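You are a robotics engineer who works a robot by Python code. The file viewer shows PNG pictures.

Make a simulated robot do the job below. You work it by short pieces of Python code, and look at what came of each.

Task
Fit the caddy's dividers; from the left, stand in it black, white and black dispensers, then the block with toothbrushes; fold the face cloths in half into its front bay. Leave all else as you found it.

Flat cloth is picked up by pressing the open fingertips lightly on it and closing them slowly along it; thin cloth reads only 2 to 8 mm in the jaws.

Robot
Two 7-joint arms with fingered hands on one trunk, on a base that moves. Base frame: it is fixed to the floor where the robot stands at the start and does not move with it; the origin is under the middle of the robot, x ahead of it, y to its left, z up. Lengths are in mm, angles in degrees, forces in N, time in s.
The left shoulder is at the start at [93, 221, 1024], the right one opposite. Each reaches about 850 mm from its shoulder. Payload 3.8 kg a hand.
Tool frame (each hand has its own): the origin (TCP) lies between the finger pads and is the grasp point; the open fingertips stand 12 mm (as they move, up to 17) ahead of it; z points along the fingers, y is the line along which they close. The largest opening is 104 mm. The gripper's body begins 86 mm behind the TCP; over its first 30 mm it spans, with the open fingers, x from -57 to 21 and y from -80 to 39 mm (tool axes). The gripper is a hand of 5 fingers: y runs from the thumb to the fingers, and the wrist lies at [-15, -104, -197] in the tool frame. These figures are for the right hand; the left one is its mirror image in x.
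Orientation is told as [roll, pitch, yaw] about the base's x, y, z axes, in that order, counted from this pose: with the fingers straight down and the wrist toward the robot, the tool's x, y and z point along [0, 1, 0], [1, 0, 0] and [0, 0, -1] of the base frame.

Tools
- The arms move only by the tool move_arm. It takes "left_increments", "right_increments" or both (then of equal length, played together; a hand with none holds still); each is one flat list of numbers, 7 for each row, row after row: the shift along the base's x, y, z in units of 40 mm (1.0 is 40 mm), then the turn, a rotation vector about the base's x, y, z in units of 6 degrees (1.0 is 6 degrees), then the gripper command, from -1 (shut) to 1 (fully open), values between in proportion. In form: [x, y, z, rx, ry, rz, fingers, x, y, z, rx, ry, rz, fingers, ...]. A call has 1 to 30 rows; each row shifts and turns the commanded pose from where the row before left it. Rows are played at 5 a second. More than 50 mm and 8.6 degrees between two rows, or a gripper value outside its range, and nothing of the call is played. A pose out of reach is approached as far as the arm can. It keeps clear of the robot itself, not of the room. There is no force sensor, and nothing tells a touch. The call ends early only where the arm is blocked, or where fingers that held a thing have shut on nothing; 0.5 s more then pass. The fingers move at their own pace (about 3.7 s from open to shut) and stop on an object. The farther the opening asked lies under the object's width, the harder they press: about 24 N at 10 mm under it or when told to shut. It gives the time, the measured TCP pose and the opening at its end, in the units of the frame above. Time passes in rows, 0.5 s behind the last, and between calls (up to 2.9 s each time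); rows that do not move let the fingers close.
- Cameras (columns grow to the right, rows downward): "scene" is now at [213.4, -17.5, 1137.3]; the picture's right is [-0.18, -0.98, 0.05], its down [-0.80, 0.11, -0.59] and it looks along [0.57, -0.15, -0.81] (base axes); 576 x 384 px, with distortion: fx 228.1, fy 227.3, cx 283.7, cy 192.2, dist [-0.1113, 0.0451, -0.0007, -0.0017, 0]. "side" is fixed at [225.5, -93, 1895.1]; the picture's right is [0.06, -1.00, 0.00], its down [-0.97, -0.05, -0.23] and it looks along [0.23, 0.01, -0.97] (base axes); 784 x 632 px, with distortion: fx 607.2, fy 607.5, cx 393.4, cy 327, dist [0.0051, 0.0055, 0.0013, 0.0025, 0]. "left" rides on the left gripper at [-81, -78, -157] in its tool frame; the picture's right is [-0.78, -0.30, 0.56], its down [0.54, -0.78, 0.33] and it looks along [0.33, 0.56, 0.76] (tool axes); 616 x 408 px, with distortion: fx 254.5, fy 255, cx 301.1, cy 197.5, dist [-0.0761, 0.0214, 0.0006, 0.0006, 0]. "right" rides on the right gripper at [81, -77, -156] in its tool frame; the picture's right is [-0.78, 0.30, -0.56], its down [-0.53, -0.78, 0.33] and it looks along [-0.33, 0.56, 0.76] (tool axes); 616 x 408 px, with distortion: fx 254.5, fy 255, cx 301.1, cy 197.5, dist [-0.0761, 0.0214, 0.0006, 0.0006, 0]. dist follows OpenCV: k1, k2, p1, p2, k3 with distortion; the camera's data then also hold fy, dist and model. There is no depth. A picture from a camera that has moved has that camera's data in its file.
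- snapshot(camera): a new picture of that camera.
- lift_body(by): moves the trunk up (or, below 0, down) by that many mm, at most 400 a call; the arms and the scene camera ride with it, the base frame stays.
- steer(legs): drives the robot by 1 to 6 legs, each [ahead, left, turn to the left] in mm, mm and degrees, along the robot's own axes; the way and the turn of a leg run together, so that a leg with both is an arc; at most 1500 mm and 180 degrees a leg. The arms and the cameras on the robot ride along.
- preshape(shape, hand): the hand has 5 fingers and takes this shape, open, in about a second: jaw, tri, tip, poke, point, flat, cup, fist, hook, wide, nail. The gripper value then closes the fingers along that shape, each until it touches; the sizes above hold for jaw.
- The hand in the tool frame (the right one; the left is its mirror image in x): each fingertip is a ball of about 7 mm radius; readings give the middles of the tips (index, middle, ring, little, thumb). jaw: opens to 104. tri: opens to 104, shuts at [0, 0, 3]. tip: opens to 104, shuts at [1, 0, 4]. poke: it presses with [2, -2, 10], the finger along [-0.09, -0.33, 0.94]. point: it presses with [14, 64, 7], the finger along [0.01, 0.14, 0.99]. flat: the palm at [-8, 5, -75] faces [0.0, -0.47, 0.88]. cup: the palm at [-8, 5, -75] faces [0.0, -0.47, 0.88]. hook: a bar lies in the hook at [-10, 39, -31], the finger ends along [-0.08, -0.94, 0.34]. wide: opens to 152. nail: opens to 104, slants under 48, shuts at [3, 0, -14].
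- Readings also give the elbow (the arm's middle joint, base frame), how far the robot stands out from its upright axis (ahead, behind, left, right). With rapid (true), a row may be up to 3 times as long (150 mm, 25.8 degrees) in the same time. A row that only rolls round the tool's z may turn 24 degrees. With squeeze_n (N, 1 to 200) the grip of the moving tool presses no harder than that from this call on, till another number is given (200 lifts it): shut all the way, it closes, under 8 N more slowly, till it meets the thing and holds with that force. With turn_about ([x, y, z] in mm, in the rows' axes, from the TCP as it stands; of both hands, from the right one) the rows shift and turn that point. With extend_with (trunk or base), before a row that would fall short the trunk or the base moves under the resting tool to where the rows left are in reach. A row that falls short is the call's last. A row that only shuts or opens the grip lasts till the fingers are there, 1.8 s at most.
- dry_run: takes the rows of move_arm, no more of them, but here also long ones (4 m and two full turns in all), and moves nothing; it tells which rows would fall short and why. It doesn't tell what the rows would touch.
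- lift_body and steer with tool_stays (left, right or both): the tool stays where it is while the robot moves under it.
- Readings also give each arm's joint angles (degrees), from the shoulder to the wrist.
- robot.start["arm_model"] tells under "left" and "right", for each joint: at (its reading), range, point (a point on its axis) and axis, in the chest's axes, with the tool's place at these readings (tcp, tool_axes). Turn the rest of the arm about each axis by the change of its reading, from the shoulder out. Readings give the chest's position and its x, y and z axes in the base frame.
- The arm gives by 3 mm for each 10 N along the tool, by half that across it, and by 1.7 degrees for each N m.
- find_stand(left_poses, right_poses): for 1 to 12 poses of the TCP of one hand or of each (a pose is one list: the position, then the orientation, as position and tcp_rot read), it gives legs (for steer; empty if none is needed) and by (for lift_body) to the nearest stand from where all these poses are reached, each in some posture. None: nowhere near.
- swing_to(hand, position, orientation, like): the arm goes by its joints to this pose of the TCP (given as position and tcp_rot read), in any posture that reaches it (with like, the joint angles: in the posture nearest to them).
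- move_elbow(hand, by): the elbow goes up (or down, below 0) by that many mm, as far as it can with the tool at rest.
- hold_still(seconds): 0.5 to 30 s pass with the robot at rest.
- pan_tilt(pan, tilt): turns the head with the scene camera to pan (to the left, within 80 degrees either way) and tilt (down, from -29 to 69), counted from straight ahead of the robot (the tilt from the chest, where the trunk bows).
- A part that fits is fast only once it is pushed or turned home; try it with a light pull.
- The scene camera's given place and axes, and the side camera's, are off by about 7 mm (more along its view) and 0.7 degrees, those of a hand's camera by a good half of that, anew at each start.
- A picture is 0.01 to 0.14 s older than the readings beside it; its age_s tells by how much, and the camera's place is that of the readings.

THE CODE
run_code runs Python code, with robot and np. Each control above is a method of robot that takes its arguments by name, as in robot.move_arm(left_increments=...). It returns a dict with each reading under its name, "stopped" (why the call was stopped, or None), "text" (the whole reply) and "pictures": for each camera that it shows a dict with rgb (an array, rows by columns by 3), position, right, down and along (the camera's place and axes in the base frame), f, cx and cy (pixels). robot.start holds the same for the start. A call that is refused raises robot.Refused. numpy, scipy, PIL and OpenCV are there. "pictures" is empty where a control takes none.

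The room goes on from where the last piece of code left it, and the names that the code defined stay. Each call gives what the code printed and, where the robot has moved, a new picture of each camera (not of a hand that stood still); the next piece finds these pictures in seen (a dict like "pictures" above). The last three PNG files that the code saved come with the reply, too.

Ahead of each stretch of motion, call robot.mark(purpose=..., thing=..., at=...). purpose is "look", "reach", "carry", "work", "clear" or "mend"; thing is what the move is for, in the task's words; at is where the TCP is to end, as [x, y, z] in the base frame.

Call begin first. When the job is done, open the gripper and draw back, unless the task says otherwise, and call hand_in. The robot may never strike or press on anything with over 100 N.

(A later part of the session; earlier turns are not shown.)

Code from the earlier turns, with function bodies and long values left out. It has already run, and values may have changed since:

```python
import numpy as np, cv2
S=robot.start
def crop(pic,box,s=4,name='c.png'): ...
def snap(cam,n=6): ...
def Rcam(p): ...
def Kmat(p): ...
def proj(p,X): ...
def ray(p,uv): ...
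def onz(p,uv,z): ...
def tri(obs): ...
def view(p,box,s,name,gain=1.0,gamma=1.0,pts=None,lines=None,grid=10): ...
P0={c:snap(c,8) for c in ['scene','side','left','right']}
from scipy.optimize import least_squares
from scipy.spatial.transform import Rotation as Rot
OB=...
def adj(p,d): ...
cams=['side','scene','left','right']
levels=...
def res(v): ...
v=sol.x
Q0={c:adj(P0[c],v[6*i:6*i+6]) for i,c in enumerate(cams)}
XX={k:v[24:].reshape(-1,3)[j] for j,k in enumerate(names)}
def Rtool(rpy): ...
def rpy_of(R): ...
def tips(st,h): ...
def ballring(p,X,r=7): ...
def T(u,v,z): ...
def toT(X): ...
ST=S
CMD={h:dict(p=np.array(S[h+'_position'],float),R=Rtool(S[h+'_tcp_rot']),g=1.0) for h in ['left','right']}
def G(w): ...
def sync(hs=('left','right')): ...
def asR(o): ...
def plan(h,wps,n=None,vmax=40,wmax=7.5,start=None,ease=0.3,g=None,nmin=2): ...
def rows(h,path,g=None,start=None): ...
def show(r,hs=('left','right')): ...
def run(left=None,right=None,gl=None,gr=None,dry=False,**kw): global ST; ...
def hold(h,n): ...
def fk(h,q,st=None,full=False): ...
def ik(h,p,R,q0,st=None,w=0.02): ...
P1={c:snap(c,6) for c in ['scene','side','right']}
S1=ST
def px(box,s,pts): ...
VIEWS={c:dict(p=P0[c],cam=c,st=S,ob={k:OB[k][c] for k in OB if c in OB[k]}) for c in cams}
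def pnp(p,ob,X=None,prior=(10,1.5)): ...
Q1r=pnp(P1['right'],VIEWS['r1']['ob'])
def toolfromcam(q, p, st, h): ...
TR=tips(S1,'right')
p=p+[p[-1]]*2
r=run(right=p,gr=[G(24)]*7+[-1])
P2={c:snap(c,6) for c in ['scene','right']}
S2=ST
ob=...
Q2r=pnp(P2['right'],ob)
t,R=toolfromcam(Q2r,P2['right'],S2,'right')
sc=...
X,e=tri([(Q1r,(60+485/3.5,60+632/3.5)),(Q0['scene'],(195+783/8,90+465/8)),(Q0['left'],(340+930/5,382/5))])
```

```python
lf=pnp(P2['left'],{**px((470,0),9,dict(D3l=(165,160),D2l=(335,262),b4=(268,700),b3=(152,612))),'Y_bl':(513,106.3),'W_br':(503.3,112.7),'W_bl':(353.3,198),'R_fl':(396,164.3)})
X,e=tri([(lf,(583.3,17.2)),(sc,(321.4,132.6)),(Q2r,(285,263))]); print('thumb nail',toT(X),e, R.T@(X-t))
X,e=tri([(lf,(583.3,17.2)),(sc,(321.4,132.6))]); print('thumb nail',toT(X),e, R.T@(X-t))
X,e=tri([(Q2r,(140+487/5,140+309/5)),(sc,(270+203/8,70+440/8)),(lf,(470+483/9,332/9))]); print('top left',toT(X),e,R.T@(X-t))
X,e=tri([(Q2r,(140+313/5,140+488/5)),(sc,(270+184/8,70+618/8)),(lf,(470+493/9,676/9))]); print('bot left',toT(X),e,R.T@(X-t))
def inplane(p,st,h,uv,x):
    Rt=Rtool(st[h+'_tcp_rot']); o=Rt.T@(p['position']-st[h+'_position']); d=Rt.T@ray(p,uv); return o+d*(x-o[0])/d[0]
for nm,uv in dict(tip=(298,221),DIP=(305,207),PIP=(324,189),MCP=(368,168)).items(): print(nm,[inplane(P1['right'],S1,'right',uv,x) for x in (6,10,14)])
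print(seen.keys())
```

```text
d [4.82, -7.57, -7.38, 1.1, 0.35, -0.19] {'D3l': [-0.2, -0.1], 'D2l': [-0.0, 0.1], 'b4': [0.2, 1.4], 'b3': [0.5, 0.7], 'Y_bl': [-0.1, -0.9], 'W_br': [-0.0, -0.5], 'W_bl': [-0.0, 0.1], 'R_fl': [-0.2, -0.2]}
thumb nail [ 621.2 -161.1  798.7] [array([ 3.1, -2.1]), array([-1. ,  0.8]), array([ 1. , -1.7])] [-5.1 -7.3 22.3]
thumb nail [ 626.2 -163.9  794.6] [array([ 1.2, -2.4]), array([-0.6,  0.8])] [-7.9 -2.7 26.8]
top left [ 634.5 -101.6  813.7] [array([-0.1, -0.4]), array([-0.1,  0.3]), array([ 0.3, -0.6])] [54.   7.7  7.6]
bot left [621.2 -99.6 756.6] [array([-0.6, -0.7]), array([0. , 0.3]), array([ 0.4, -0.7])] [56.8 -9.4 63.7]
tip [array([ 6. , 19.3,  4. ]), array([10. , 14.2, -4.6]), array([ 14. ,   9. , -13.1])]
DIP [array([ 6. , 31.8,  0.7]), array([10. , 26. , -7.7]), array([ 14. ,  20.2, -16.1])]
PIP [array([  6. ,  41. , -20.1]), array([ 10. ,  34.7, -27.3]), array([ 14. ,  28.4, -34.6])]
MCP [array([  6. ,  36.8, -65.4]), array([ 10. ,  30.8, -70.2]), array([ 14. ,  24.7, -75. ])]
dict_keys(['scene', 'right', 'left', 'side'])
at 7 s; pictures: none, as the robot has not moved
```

```python
robot.mark(purpose='mend',thing='front divider',at=[611,-199,845])
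c=CMD['right']; Rg=c['R']
p=[(np.array([613,-201,810.]),Rg),(np.array([613,-200,819.]),Rg),(np.array([613,-200,822.]),Rg),(np.array([612,-200,826.]),Rg),(np.array([612,-200,836.]),Rg),(np.array([611,-199,845.]),Rg)]
r=run(right=p,gr=[-1,G(22),G(22),G(22),G(22),G(22)])
print(r['right_fingertips'])
r=robot.preshape(shape='tip',hand='right'); ST=r; CMD['right']['g']=1.0; show(r,['right']); print(r['right_fingertips'])
P3={c:snap(c,6) for c in ['scene','right']}; S3=ST
view(P3['right'],(140,120,420,360),5,'a.png',2.2,0.7,grid=20,lines=[ballring(P3['right'],X) for X in tips(S3,'right')])
view(P3['scene'],(270,50,390,170),8,'b.png',2,0.7)
```

```text
t 9.1 stopped None base [1.1, 1.5, -0.1] chest [54.9, 0.1, 1036.0]
right [610.5, -199.5, 845.8] [0.0, -0.1, -3.8] w 23.1 err [-0.5 -0.5  0.8] q [-31.7, 134.9, 42.7, 108.2, 75.6, -49.4, 70.8] elb [272.8, -413.9, 1153.9]
[[4.8, 18.0, 4.4], [-11.0, 18.2, 4.2], [-27.8, 18.1, 0.4], [-41.8, 20.9, -12.9], [0.1, -19.0, 2.9]]
t 10.0 stopped None base [1.1, 1.5, -0.1] chest [55.0, 0.1, 1036.0]
right [610.8, -199.4, 845.3] [-0.1, 0.0, -3.8] w 97.6 err [-0.2 -0.4  0.3] q [-31.8, 135.0, 42.7, 108.1, 75.6, -49.3, 70.8] elb [273.2, -413.0, 1154.0]
[[0.5, 56.9, 2.6], [-9.5, -4.4, -44.0], [-24.9, -7.5, -51.1], [-35.8, -9.2, -57.8], [0.0, -58.7, 2.5]]
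at 10 s; pictures: scene, right, left, side, a.png, b.png
```

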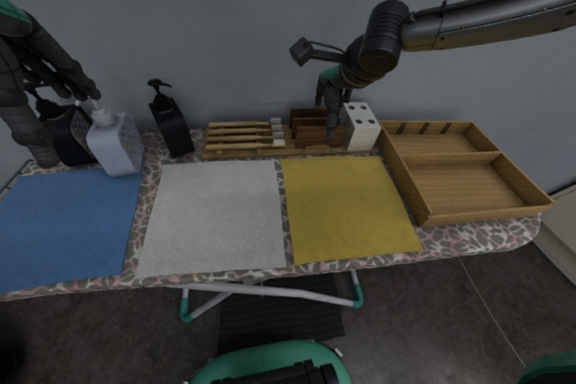

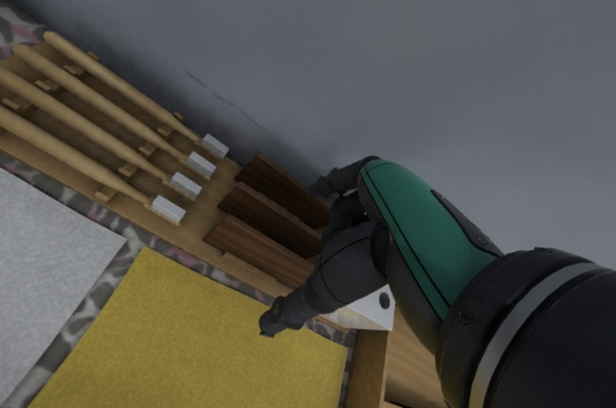

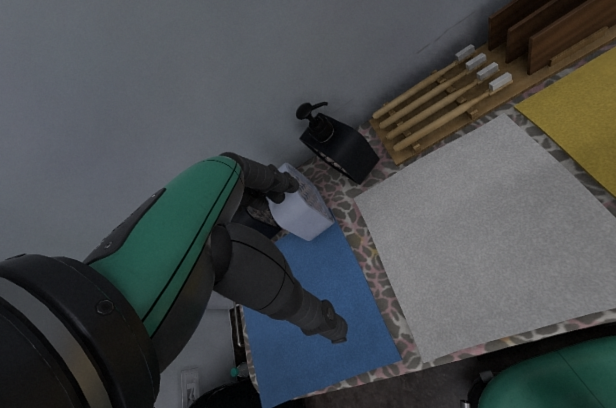

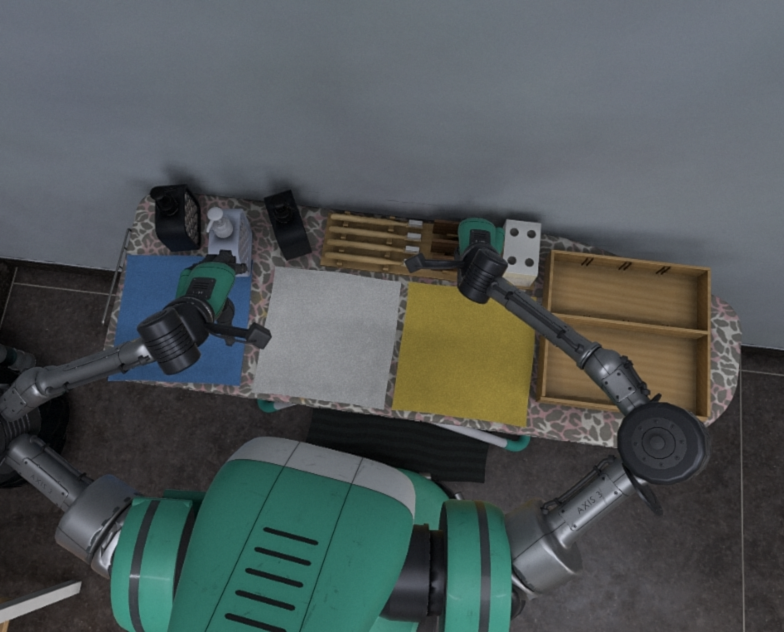

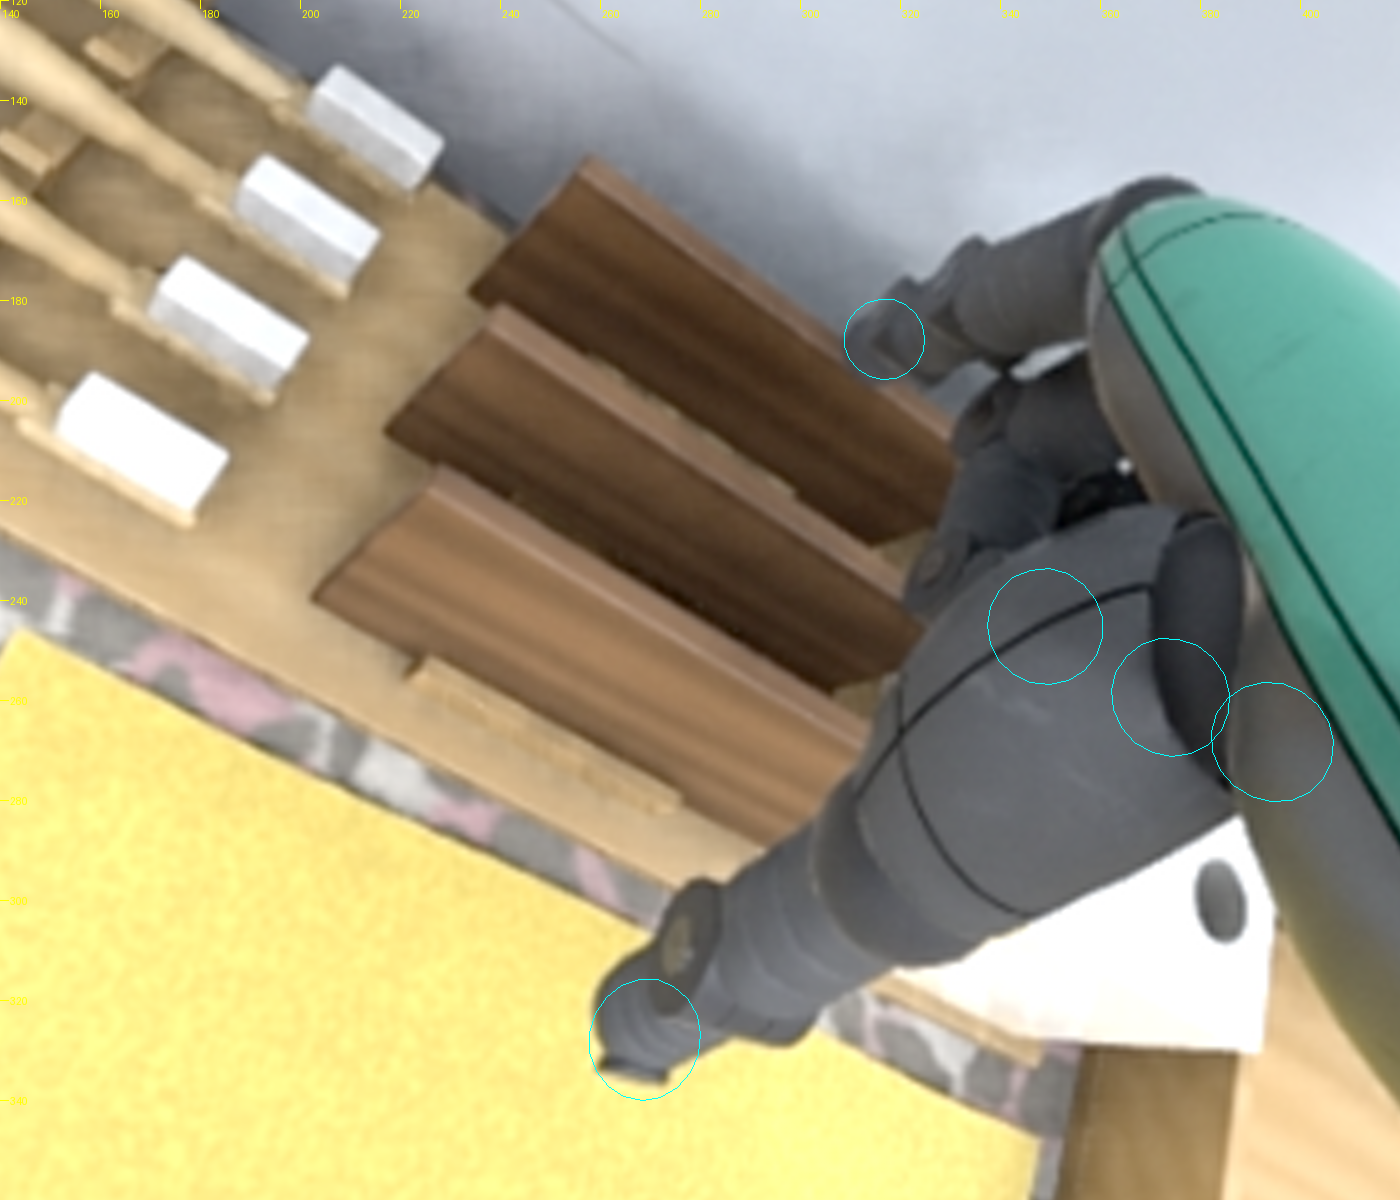

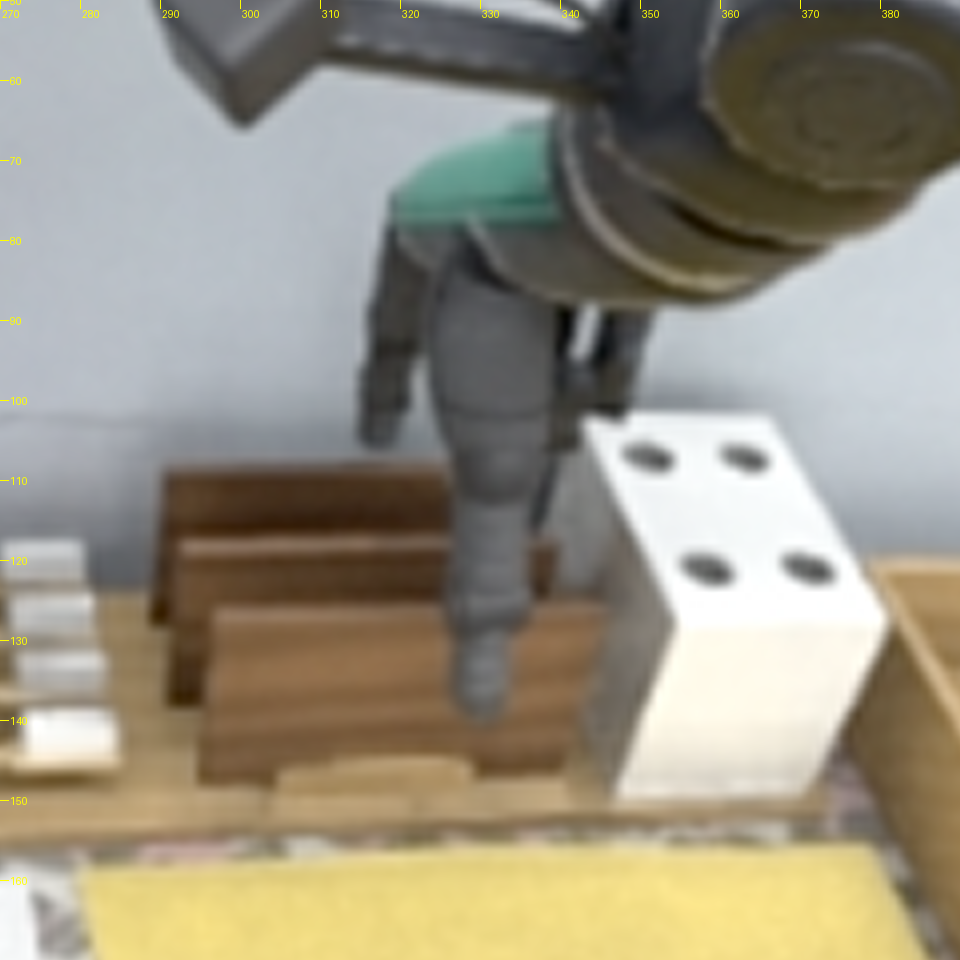

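```python
VIEWS['r3']=dict(p=P3['right'],cam='right',st=S3,ob=px((140,120),5,dict(b1=(379,120),b2=(312,212),b3=(233,321),B_fr=(1260,1052),h_fr=(1221,900),Y_bl=(20,630),Y_br=(1036,1140),D2l=(497,310),D3l=(587,162),E1l=(434,472),E1l0=(311,598))))
VIEWS['s3']=dict(p=P3['scene'],cam='scene',st=S3,ob=px((270,50),8,dict(h_bl=(649,457),h_br=(745,457),h_fl=(708,569),h_fr=(809,568),B_fl=(677,622),B_fr=(888,620),B_fl0=(615,797),B_fr0=(805,794),Y_bl=(78,868),Y_br=(872,845),b3=(62,664),b2=(52,607),E1l=(212,609),E1l0=(198,783),E1r=(608,603),D2l=(179,543),D3l=(162,469))))
for k in ['D1l','D1r']:
    for w in VIEWS.values(): pass
def bundle(VIEWS,levels,dists=(),verbose=True):
    vn=list(VIEWS); pn=sorted({k for w in VIEWS.values() for k in w['ob']})
    cnt={k:sum(k in w['ob'] for w in VIEWS.values()) for k in pn}; pn=[k for k in pn if cnt[k]>1]
    X0=np.array([XX[k] if k in XX else tri([(w['p'],w['ob'][k]) for w in VIEWS.values() if k in w['ob']])[0] for k in pn])
    nv=len(vn)
    def getQ(x):
        Q={}
        for i,n in enumerate(vn):
            w=VIEWS[n]; p=w['p']; m=x[6*cams.index(w['cam']):][:6]; Rc=Rcam(p).T
            q=adj(p,np.r_[Rc@m[:3],Rc@m[3:]])
            d=x[24+6*i:30+6*i]
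            if w['cam'] in('left','right'):
                c=np.array(w['st'][w['cam']+'_position']); Rd=Rot.from_rotvec(np.radians(d[3:])).as_matrix()
                d=np.r_[d[:3]+(Rd-np.eye(3))@(q['position']-c),d[3:]]
            Q[n]=adj(q,d)
        return Q
    def f(x):
        r=[]
        for i,c in enumerate(cams):
            k=1 if c in('side','scene') else 0.6
            r+=list(x[6*i:6*i+3]/(np.array([3.5,3.5,7])*k))+list(x[6*i+3:6*i+6]/(0.5*k))
        for i,n in enumerate(vn):
            c=VIEWS[n]['cam']; sp,sr={'side':(.01,.001),'scene':(0.5,0.1)}.get(c,(2.5,0.35))
            r+=list(x[24+6*i:27+6*i]/sp)+list(x[27+6*i:30+6*i]/sr)
        for h in('left','right'):
            hv=[i for i,n in enumerate(vn) if VIEWS[n]['cam']==h]
            for a,b in zip(hv,hv[1:]):
                dq=np.linalg.norm(np.array(VIEWS[vn[a]]['st'][h+'_joint angles'])-VIEWS[vn[b]]['st'][h+'_joint angles'])
                k=min(1.5,0.15+dq/80)
                r+=list((x[24+6*a:27+6*a]-x[24+6*b:27+6*b])/(2.5*k))+list((x[27+6*a:30+6*a]-x[27+6*b:30+6*b])/(0.4*k+0.1))
        X=x[24+6*nv:].reshape(-1,3); Q=getQ(x)
        for n in vn:
            ids=[j for j,k in enumerate(pn) if k in VIEWS[n]['ob']]
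            r+=list(((proj(Q[n],X[ids])-np.array([VIEWS[n]['ob'][pn[j]] for j in ids]))/0.4).ravel())
        for L in levels:
            z=np.array([X[pn.index(k),2] for k in L if k in pn]); r+=list((z-z.mean())/0.7)
        return np.array(r)
    s=least_squares(f,np.r_[np.zeros(24+6*nv),X0.ravel()],loss='soft_l1',max_nfev=40); x=s.x
    X={k:x[24+6*nv:].reshape(-1,3)[j] for j,k in enumerate(pn)}
    if verbose:
        for i,c in enumerate(cams): print('mount',c,np.round(x[6*i:6*i+6],2).tolist())
        for i,n in enumerate(vn): print('view',n,np.round(x[24+6*i:30+6*i],2).tolist())
    return X,getQ(x),{c:x[6*i:6*i+6] for i,c in enumerate(cams)},{n:x[24+6*i:30+6*i] for i,n in enumerate(vn)}
X2,Q2,MNT,ARM=bundle(VIEWS,levels)
for k in ['E1l','E1l0','D2l','D2r','D3l','B_fl','B_fl0','Y_bl','Y_br','Y_fl','crackL']: print(k,toT(X2[k]))
print(toT(onz(Q2['s3'],VIEWS['s3']['ob']['E1r'],X2['E1l'][2])))
```

```text
mount side [0.41, 0.56, -1.57, -0.34, -0.1, -0.19]
mount scene [-0.46, -3.59, 3.92, -0.16, 0.35, -0.07]
mount left [1.59, -0.07, 4.15, -0.05, 0.06, 0.24]
mount right [-1.16, -0.89, -4.5, 0.6, 0.12, -0.53]
view side [-0.0, -0.0, 0.0, 0.0, 0.0, 0.0]
view scene [0.08, 0.06, 0.04, -0.0, -0.0, -0.01]
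view left [0.42, -0.95, -3.22, 0.26, 0.16, -0.15]
view right [-2.05, -1.33, 1.71, -0.27, -0.22, -0.01]
view r1 [0.8, 1.83, -0.44, -0.04, -0.05, 0.25]
view r3 [0.78, 2.38, -0.26, -0.05, -0.01, 0.21]
view s3 [-0.02, -0.05, -0.03, -0.01, 0.01, 0.0]
E1l [ 629.2 -104.1  813.5]
E1l0 [ 619.9 -104.4  755.3]
D2l [ 662.9 -100.3  810.7]
D2r [ 663.8 -217.2  810.8]
D3l [ 701.5 -100.4  810.3]
B_fl [ 609.  -235.   822.2]
B_fl0 [ 609.1 -234.9  754.1]
Y_bl [591.9 -64.5 748.8]
Y_br [ 590.3 -316.9  748.7]
Y_fl [338.1 -61.5 748.7]
crackL [733.4  -4.6 806.5]
[ 628.9 -221.6  813.5]
at 10 s; pictures: none, as the robot has not moved
```

```python
XX.update(X2)
OFF={'right':np.array([0.8,2.2,-0.3]),'left':np.array([0.4,-1.0,-3.2])}
def camM(p,cam,d=None,st=None):
    m=MNT[cam]; Rc=Rcam(p).T; q=adj(p,np.r_[Rc@m[:3],Rc@m[3:]])
    if d is not None:
        d=np.array(d,float); d=np.r_[d,np.zeros(6-len(d))]
        if cam in('left','right'):
            c=np.array((st or ST)[cam+'_position']); Rd=Rot.from_rotvec(np.radians(d[3:])).as_matrix()
            d=np.r_[d[:3]+(Rd-np.eye(3))@(q['position']-c),d[3:]]
        q=adj(q,d)
    return q
robot.mark(purpose='reach',thing='front divider',at=list(T(627,-162,804)))
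p=plan('right',[(T(627,-162,828)-OFF['right'],(0,-15,-3.6))],n=9)
p=p+[p[-1]]
r=run(right=p,gr=[G(30)]*9+[G(17)])
print(r['right_fingertips'])
P4={c:snap(c,6) for c in ['scene','right']}; S4=ST
q=camM(P4['right'],'right',OFF['right'])
tt=tips(S4,'right')+OFF['right']; print(toT(tt))
view(q,(200,160,380,310),7,'a.png',2.5,0.7,grid=20,lines=[ballring(q,X) for X in tt[[0,4]]],pts=proj(q,[XX[k] for k in['E1l','E1l0','D2l','D3l']]))
sc=camM(P4['scene'],'scene')
view(sc,(280,70,370,160),10,'b.png',2.2,0.7,lines=[ballring(sc,X) for X in tt[[0,4]]],pts=proj(sc,[XX[k] for k in['E1l','E1l0','D2l','D3l']]))
```

```text
t 13.5 stopped None base [1.1, 1.5, -0.1] chest [55.0, 0.1, 1036.0]
right [615.2, -202.6, 828.1] [0.0, -15.0, -3.6] w 16.6 err [ 0.1 -0.4 -0.2] q [-34.7, 130.1, 40.1, 118.1, 42.4, -49.5, 94.6] elb [266.0, -432.0, 1133.1]
[[-0.1, 15.9, 4.4], [-9.3, -4.1, -46.4], [-25.5, -7.0, -54.8], [-36.2, -9.0, -61.7], [0.0, -16.2, 3.1]]
[[ 643.6 -162.5  827.7]
 [ 611.1 -171.7  871.6]
 [ 606.1 -187.9  878.9]
 [ 602.4 -198.6  885.1]
 [ 612.2 -162.4  820.6]]
at 13 s; pictures: scene, right, side, a.png, b.png
```

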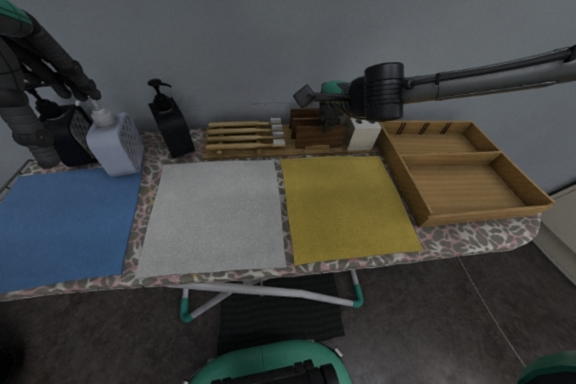

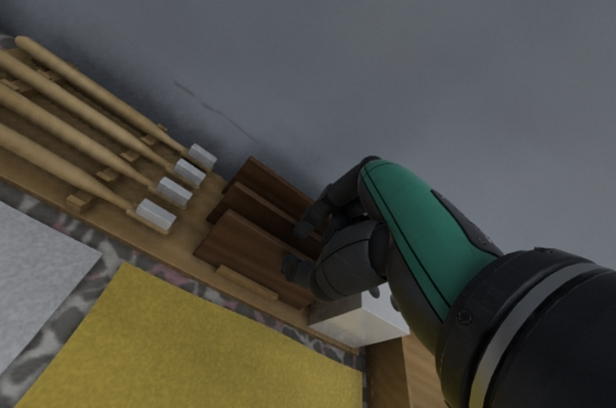

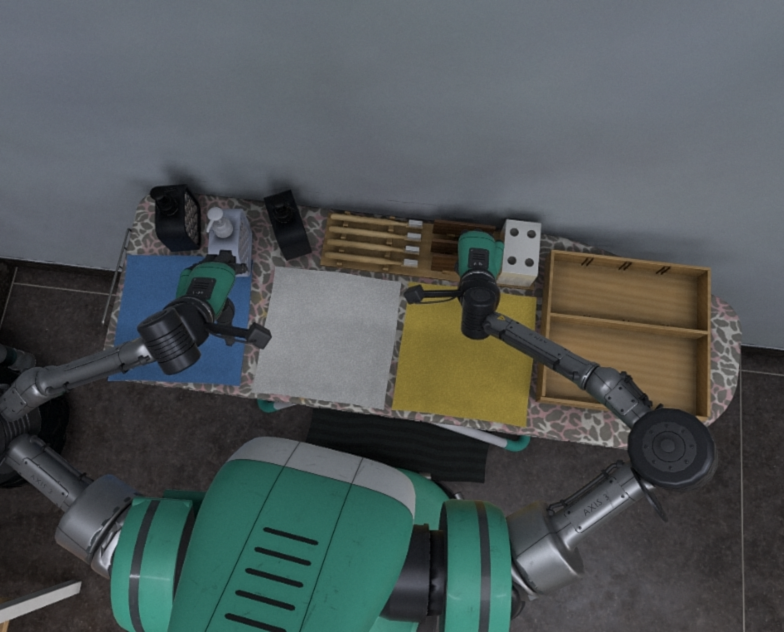

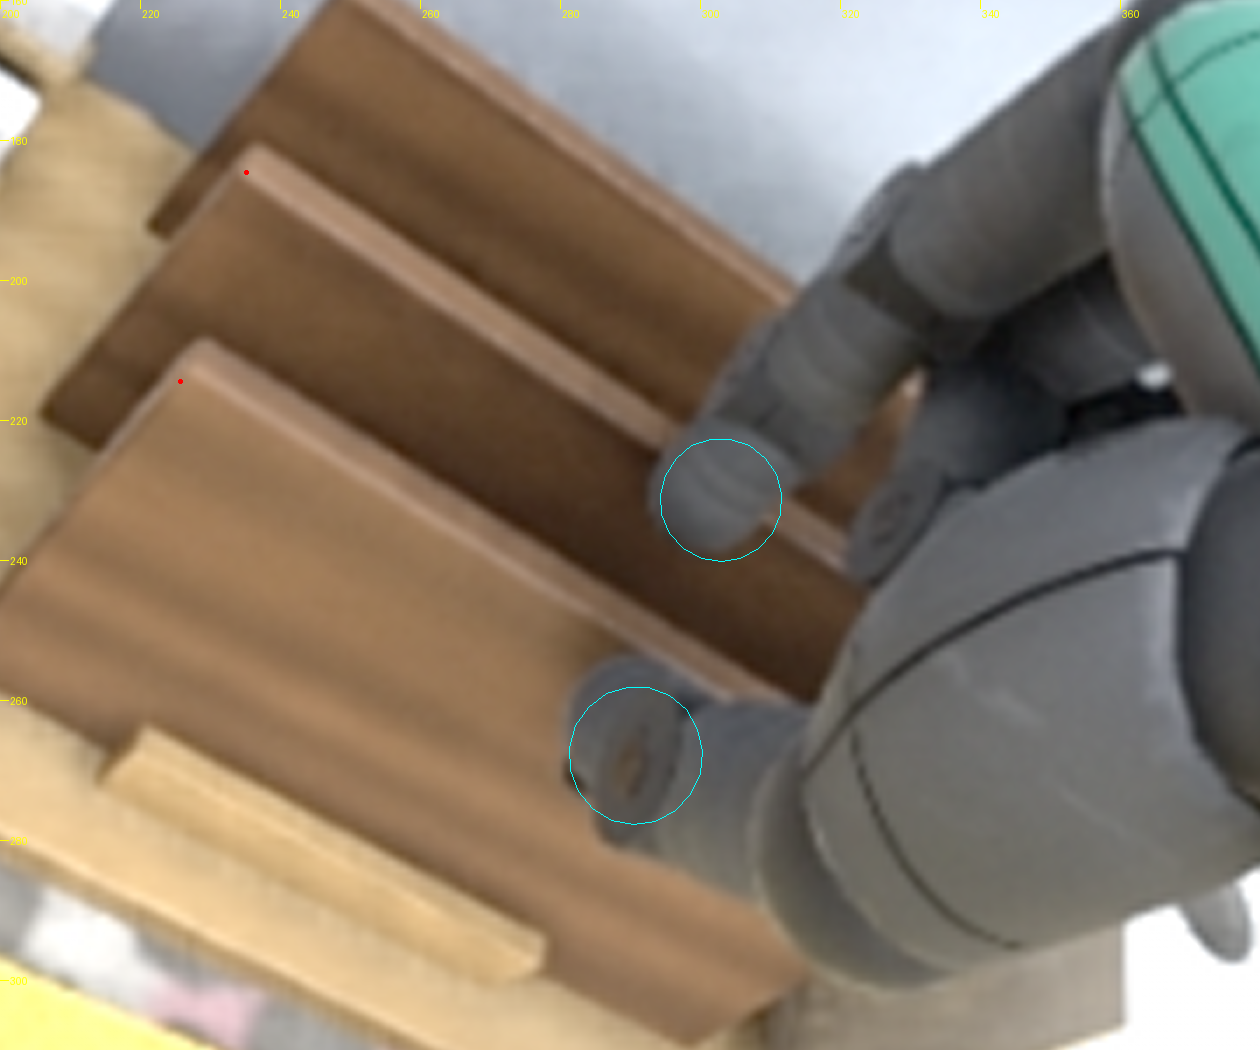

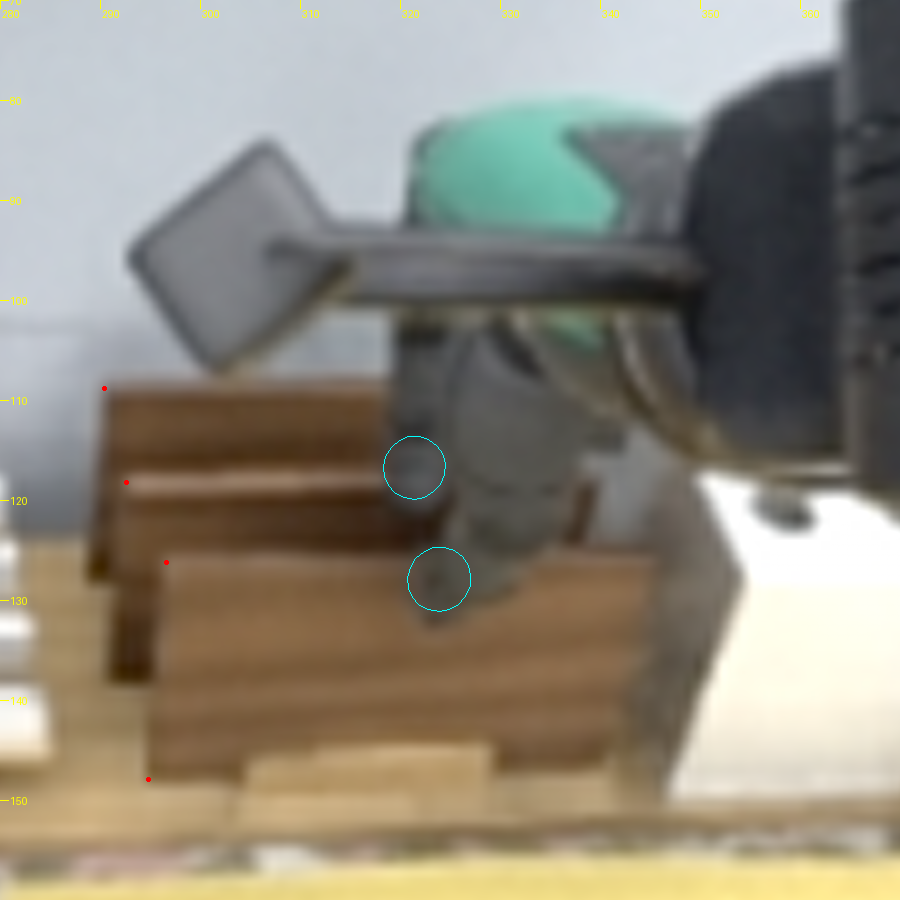

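```python
p=plan('right',[(T(628.5,-162,805)-OFF['right'],None)],n=5)
r=run(right=p)
if abs(r['right_position'][2]-CMD['right']['p'][2])<2:
    p=plan('right',[(T(626.5,-162,804.5)-OFF['right'],None)],n=2)
    r=run(right=p+[p[-1]],gr=-1)
print(r['right_fingertips'])
P5={c:snap(c,6) for c in ['scene','right']}; S5=ST
q=camM(P5['right'],'right',OFF['right'])
tt=tips(S5,'right')+OFF['right']; print(toT(tt))
view(q,(170,140,380,320),6,'a.png',2.5,0.7,grid=20,lines=[ballring(q,X) for X in tt[[0,4]]],pts=proj(q,[XX[k] for k in['E1l','E1l0','D2l','D3l']]))
```

```text
t 14.9 stopped None base [1.1, 1.5, -0.1] chest [54.9, 0.1, 1036.0]
right [616.0, -202.7, 805.2] [0.0, -15.0, -3.6] w 16.8 err [-0.6 -0.4 -0.1] q [-38.2, 130.8, 39.9, 117.2, 38.1, -49.1, 97.8] elb [274.9, -429.8, 1123.0]
t 16.0 stopped None base [1.1, 1.5, -0.1] chest [54.8, -0.0, 1036.0]
right [613.8, -202.8, 804.4] [0.0, -14.9, -3.7] w 5.5 err [-0.8 -0.7 -0.4] q [-38.2, 130.6, 39.9, 117.6, 37.9, -49.4, 98.0] elb [273.9, -430.0, 1123.1]
[[3.6, 2.0, 2.6], [-9.5, -4.1, -48.9], [-25.5, -7.0, -56.4], [-35.9, -7.5, -63.1], [0.4, -14.0, 2.7]]
[[ 628.3 -159.1  802.1]
 [ 609.1 -172.1  850.3]
 [ 604.3 -188.1  856.8]
 [ 602.1 -198.5  863.1]
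 [ 612.9 -162.3  797.9]]
at 16 s; pictures: scene, right, side, a.png
```

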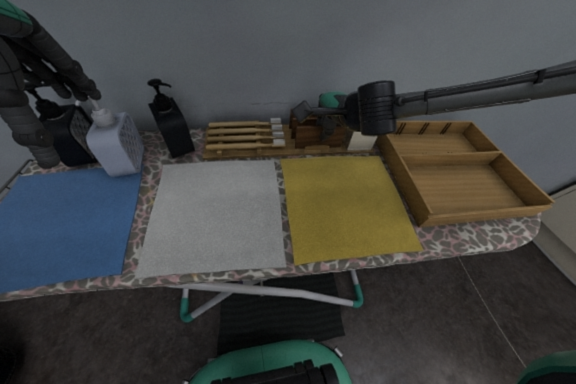

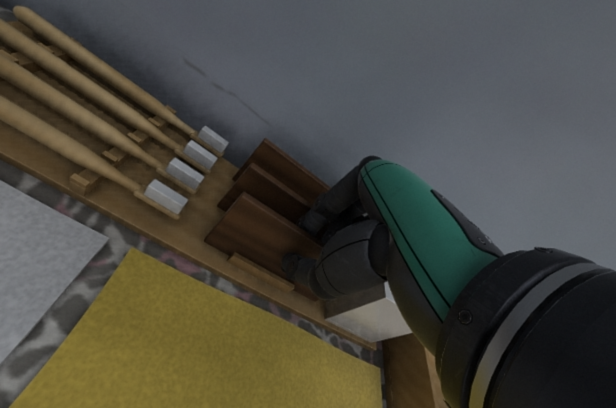

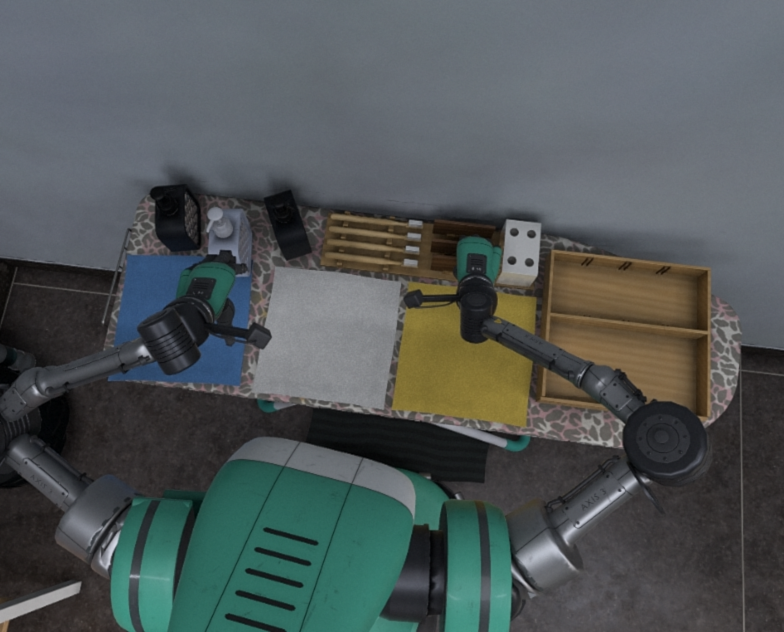

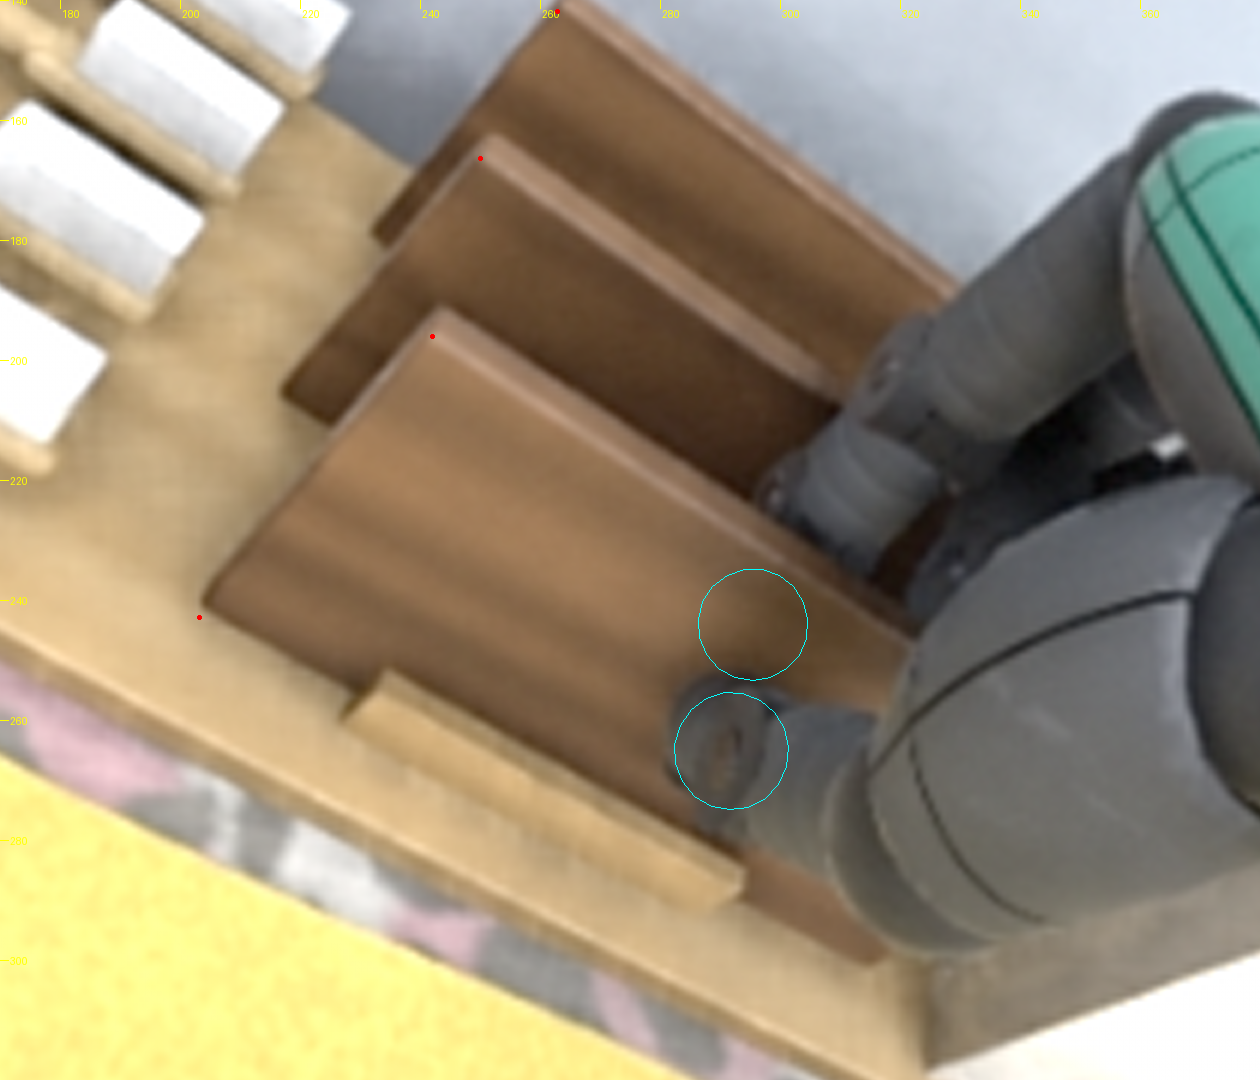

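```python
sd=px((520,230),6,dict(r1a=(403,168),r1b=(432,170),r1a0=(368,208),r1b0=(397,210),r2a=(632,190),r2b=(661,192),r2a0=(594,234),r2b0=(620,237),r3a=(868,217),r3b=(895,219),r3a0=(818,260),r3b0=(845,263)))
sn=px((370,105),8,dict(r1a=(256,141),r1b=(281,141),r1a0=(211,230),r1b0=(235,230),r2a=(443,142),r2b=(466,142),r2a0=(388,229),r2b0=(410,229),r3a=(622,143),r3b=(644,143),r3a0=(560,228),r3b0=(582,227)))
for k in sd:
    X,e=tri([(Q2['side'],sd[k]),(Q2['scene'],sn[k])]); print(k,toT(X),e)
for k in ['C_bl','C_br','C_mr','C_fl0','C_fr']: print(k,toT(XX[k]))
p=plan('right',[(CMD['right']['p']+[0,0,60],None),(T(615,-260,905),(0,-10,-25)),(T(610,-480,895),(0,0,-80)),(T(610,-555,868),(0,0,-93.5))],n=26)
run(right=p,dry=True);
```

```text
r1a [ 666.8 -399.1  791.2] [array([-0.2, -0.2]), array([0.2, 0.1])]
r1b [ 667.  -408.5  791.2] [array([-0.1, -0.1]), array([0.1, 0. ])]
r1a0 [ 665.8 -399.4  754.1] [array([-0., -0.]), array([0., 0.])]
r1b0 [ 666.3 -409.2  753.7] [array([0., 0.]), array([-0., -0.])]
r2a [ 667.9 -472.3  790.4] [array([0. , 0.1]), array([-0., -0.])]
r2b [ 668.3 -481.6  790.2] [array([0.1, 0.1]), array([-0.1, -0.1])]
r2a0 [ 667.  -473.4  752.3] [array([-0.3, -0.3]), array([0.3, 0.2])]
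r2b0 [ 666.6 -481.9  752.6] [array([-0.2, -0.2]), array([0.2, 0.1])]
r3a [ 668.4 -546.9  789.4] [array([-0.1, -0.1]), array([0.1, 0. ])]
r3b [ 668.3 -555.5  789.7] [array([0.1, 0.1]), array([-0.1, -0. ])]
r3a0 [ 666.7 -546.4  752.2] [array([-0.2, -0.3]), array([0.2, 0.1])]
r3b0 [ 666.2 -554.9  753.1] [array([-0.2, -0.2]), array([0.2, 0.1])]
C_bl [ 675.  -330.4  793.1]
C_br [ 674.2 -631.4  793. ]
C_mr [ 547.7 -625.8  792.5]
C_fl0 [ 387.6 -329.3  747. ]
C_fr [ 392.7 -630.9  792.9]
every row is in reach
right fingertips at the last pose, as now bent (base frame): [[579.0, -594.0, 865.0], [566.0, -587.0, 917.0], [550.0, -583.0, 925.0], [540.0, -581.0, 931.0], [576.0, -577.0, 865.0]]
at 16 s; pictures: scene, side
```

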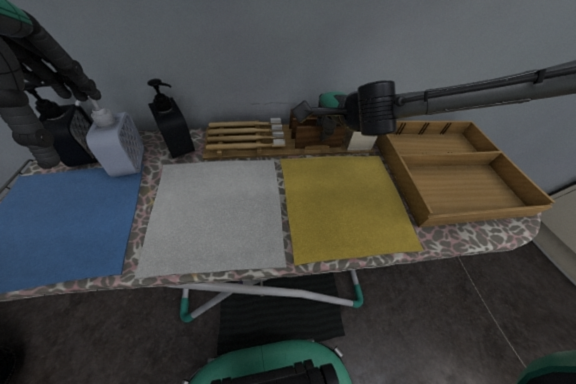

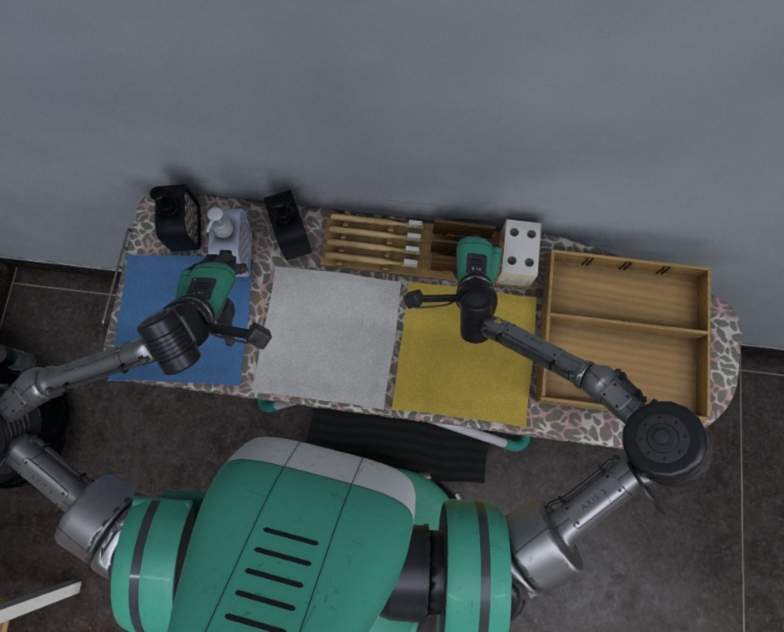

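```python
robot.mark(purpose='carry',thing='front divider',at=list(T(610,-551,803)))
c=CMD['right']['p']
p=plan('right',[(c+[2,0,22],None),(c+[0,-6,85],None)],n=9)
r=run(right=p)
print(r['right_fingertips'])
P6={c:snap(c,6) for c in ['scene','right','left']}; S6=ST
q=camM(P6['right'],'right',OFF['right'])
tt=tips(S6,'right')+OFF['right']; print(toT(tt))
view(q,(170,140,380,340),6,'a.png',2.5,0.7,grid=20,lines=[ballring(q,X) for X in tt[[0,4]]])
sc=camM(P6['scene'],'scene')
view(sc,(270,40,380,160),9,'b.png',2.2,0.7,lines=[ballring(sc,X) for X in tt[[0,4]]],pts=proj(sc,[XX[k] for k in['D2l','D3l']]))
```

```text
t 18.2 stopped None base [1.1, 1.5, -0.1] chest [55.0, 0.1, 1036.0]
right [614.2, -208.5, 889.6] [0.0, -15.0, -3.7] w 1.4 err [-0.4 -0.4 -0.2] q [-25.6, 128.4, 40.8, 118.4, 54.6, -50.3, 84.7] elb [241.9, -438.1, 1153.8]
[[1.5, 1.3, 3.2], [-9.2, -1.8, -59.2], [-25.3, -3.8, -65.6], [-36.7, -6.2, -70.3], [-3.1, -12.1, 1.4]]
[[ 628.5 -166.9  886.5]
 [ 609.4 -177.5  946. ]
 [ 605.7 -193.6  951.7]
 [ 602.1 -205.   955.6]
 [ 615.1 -171.4  884.8]]
at 18 s; pictures: scene, right, side, a.png, b.png
```

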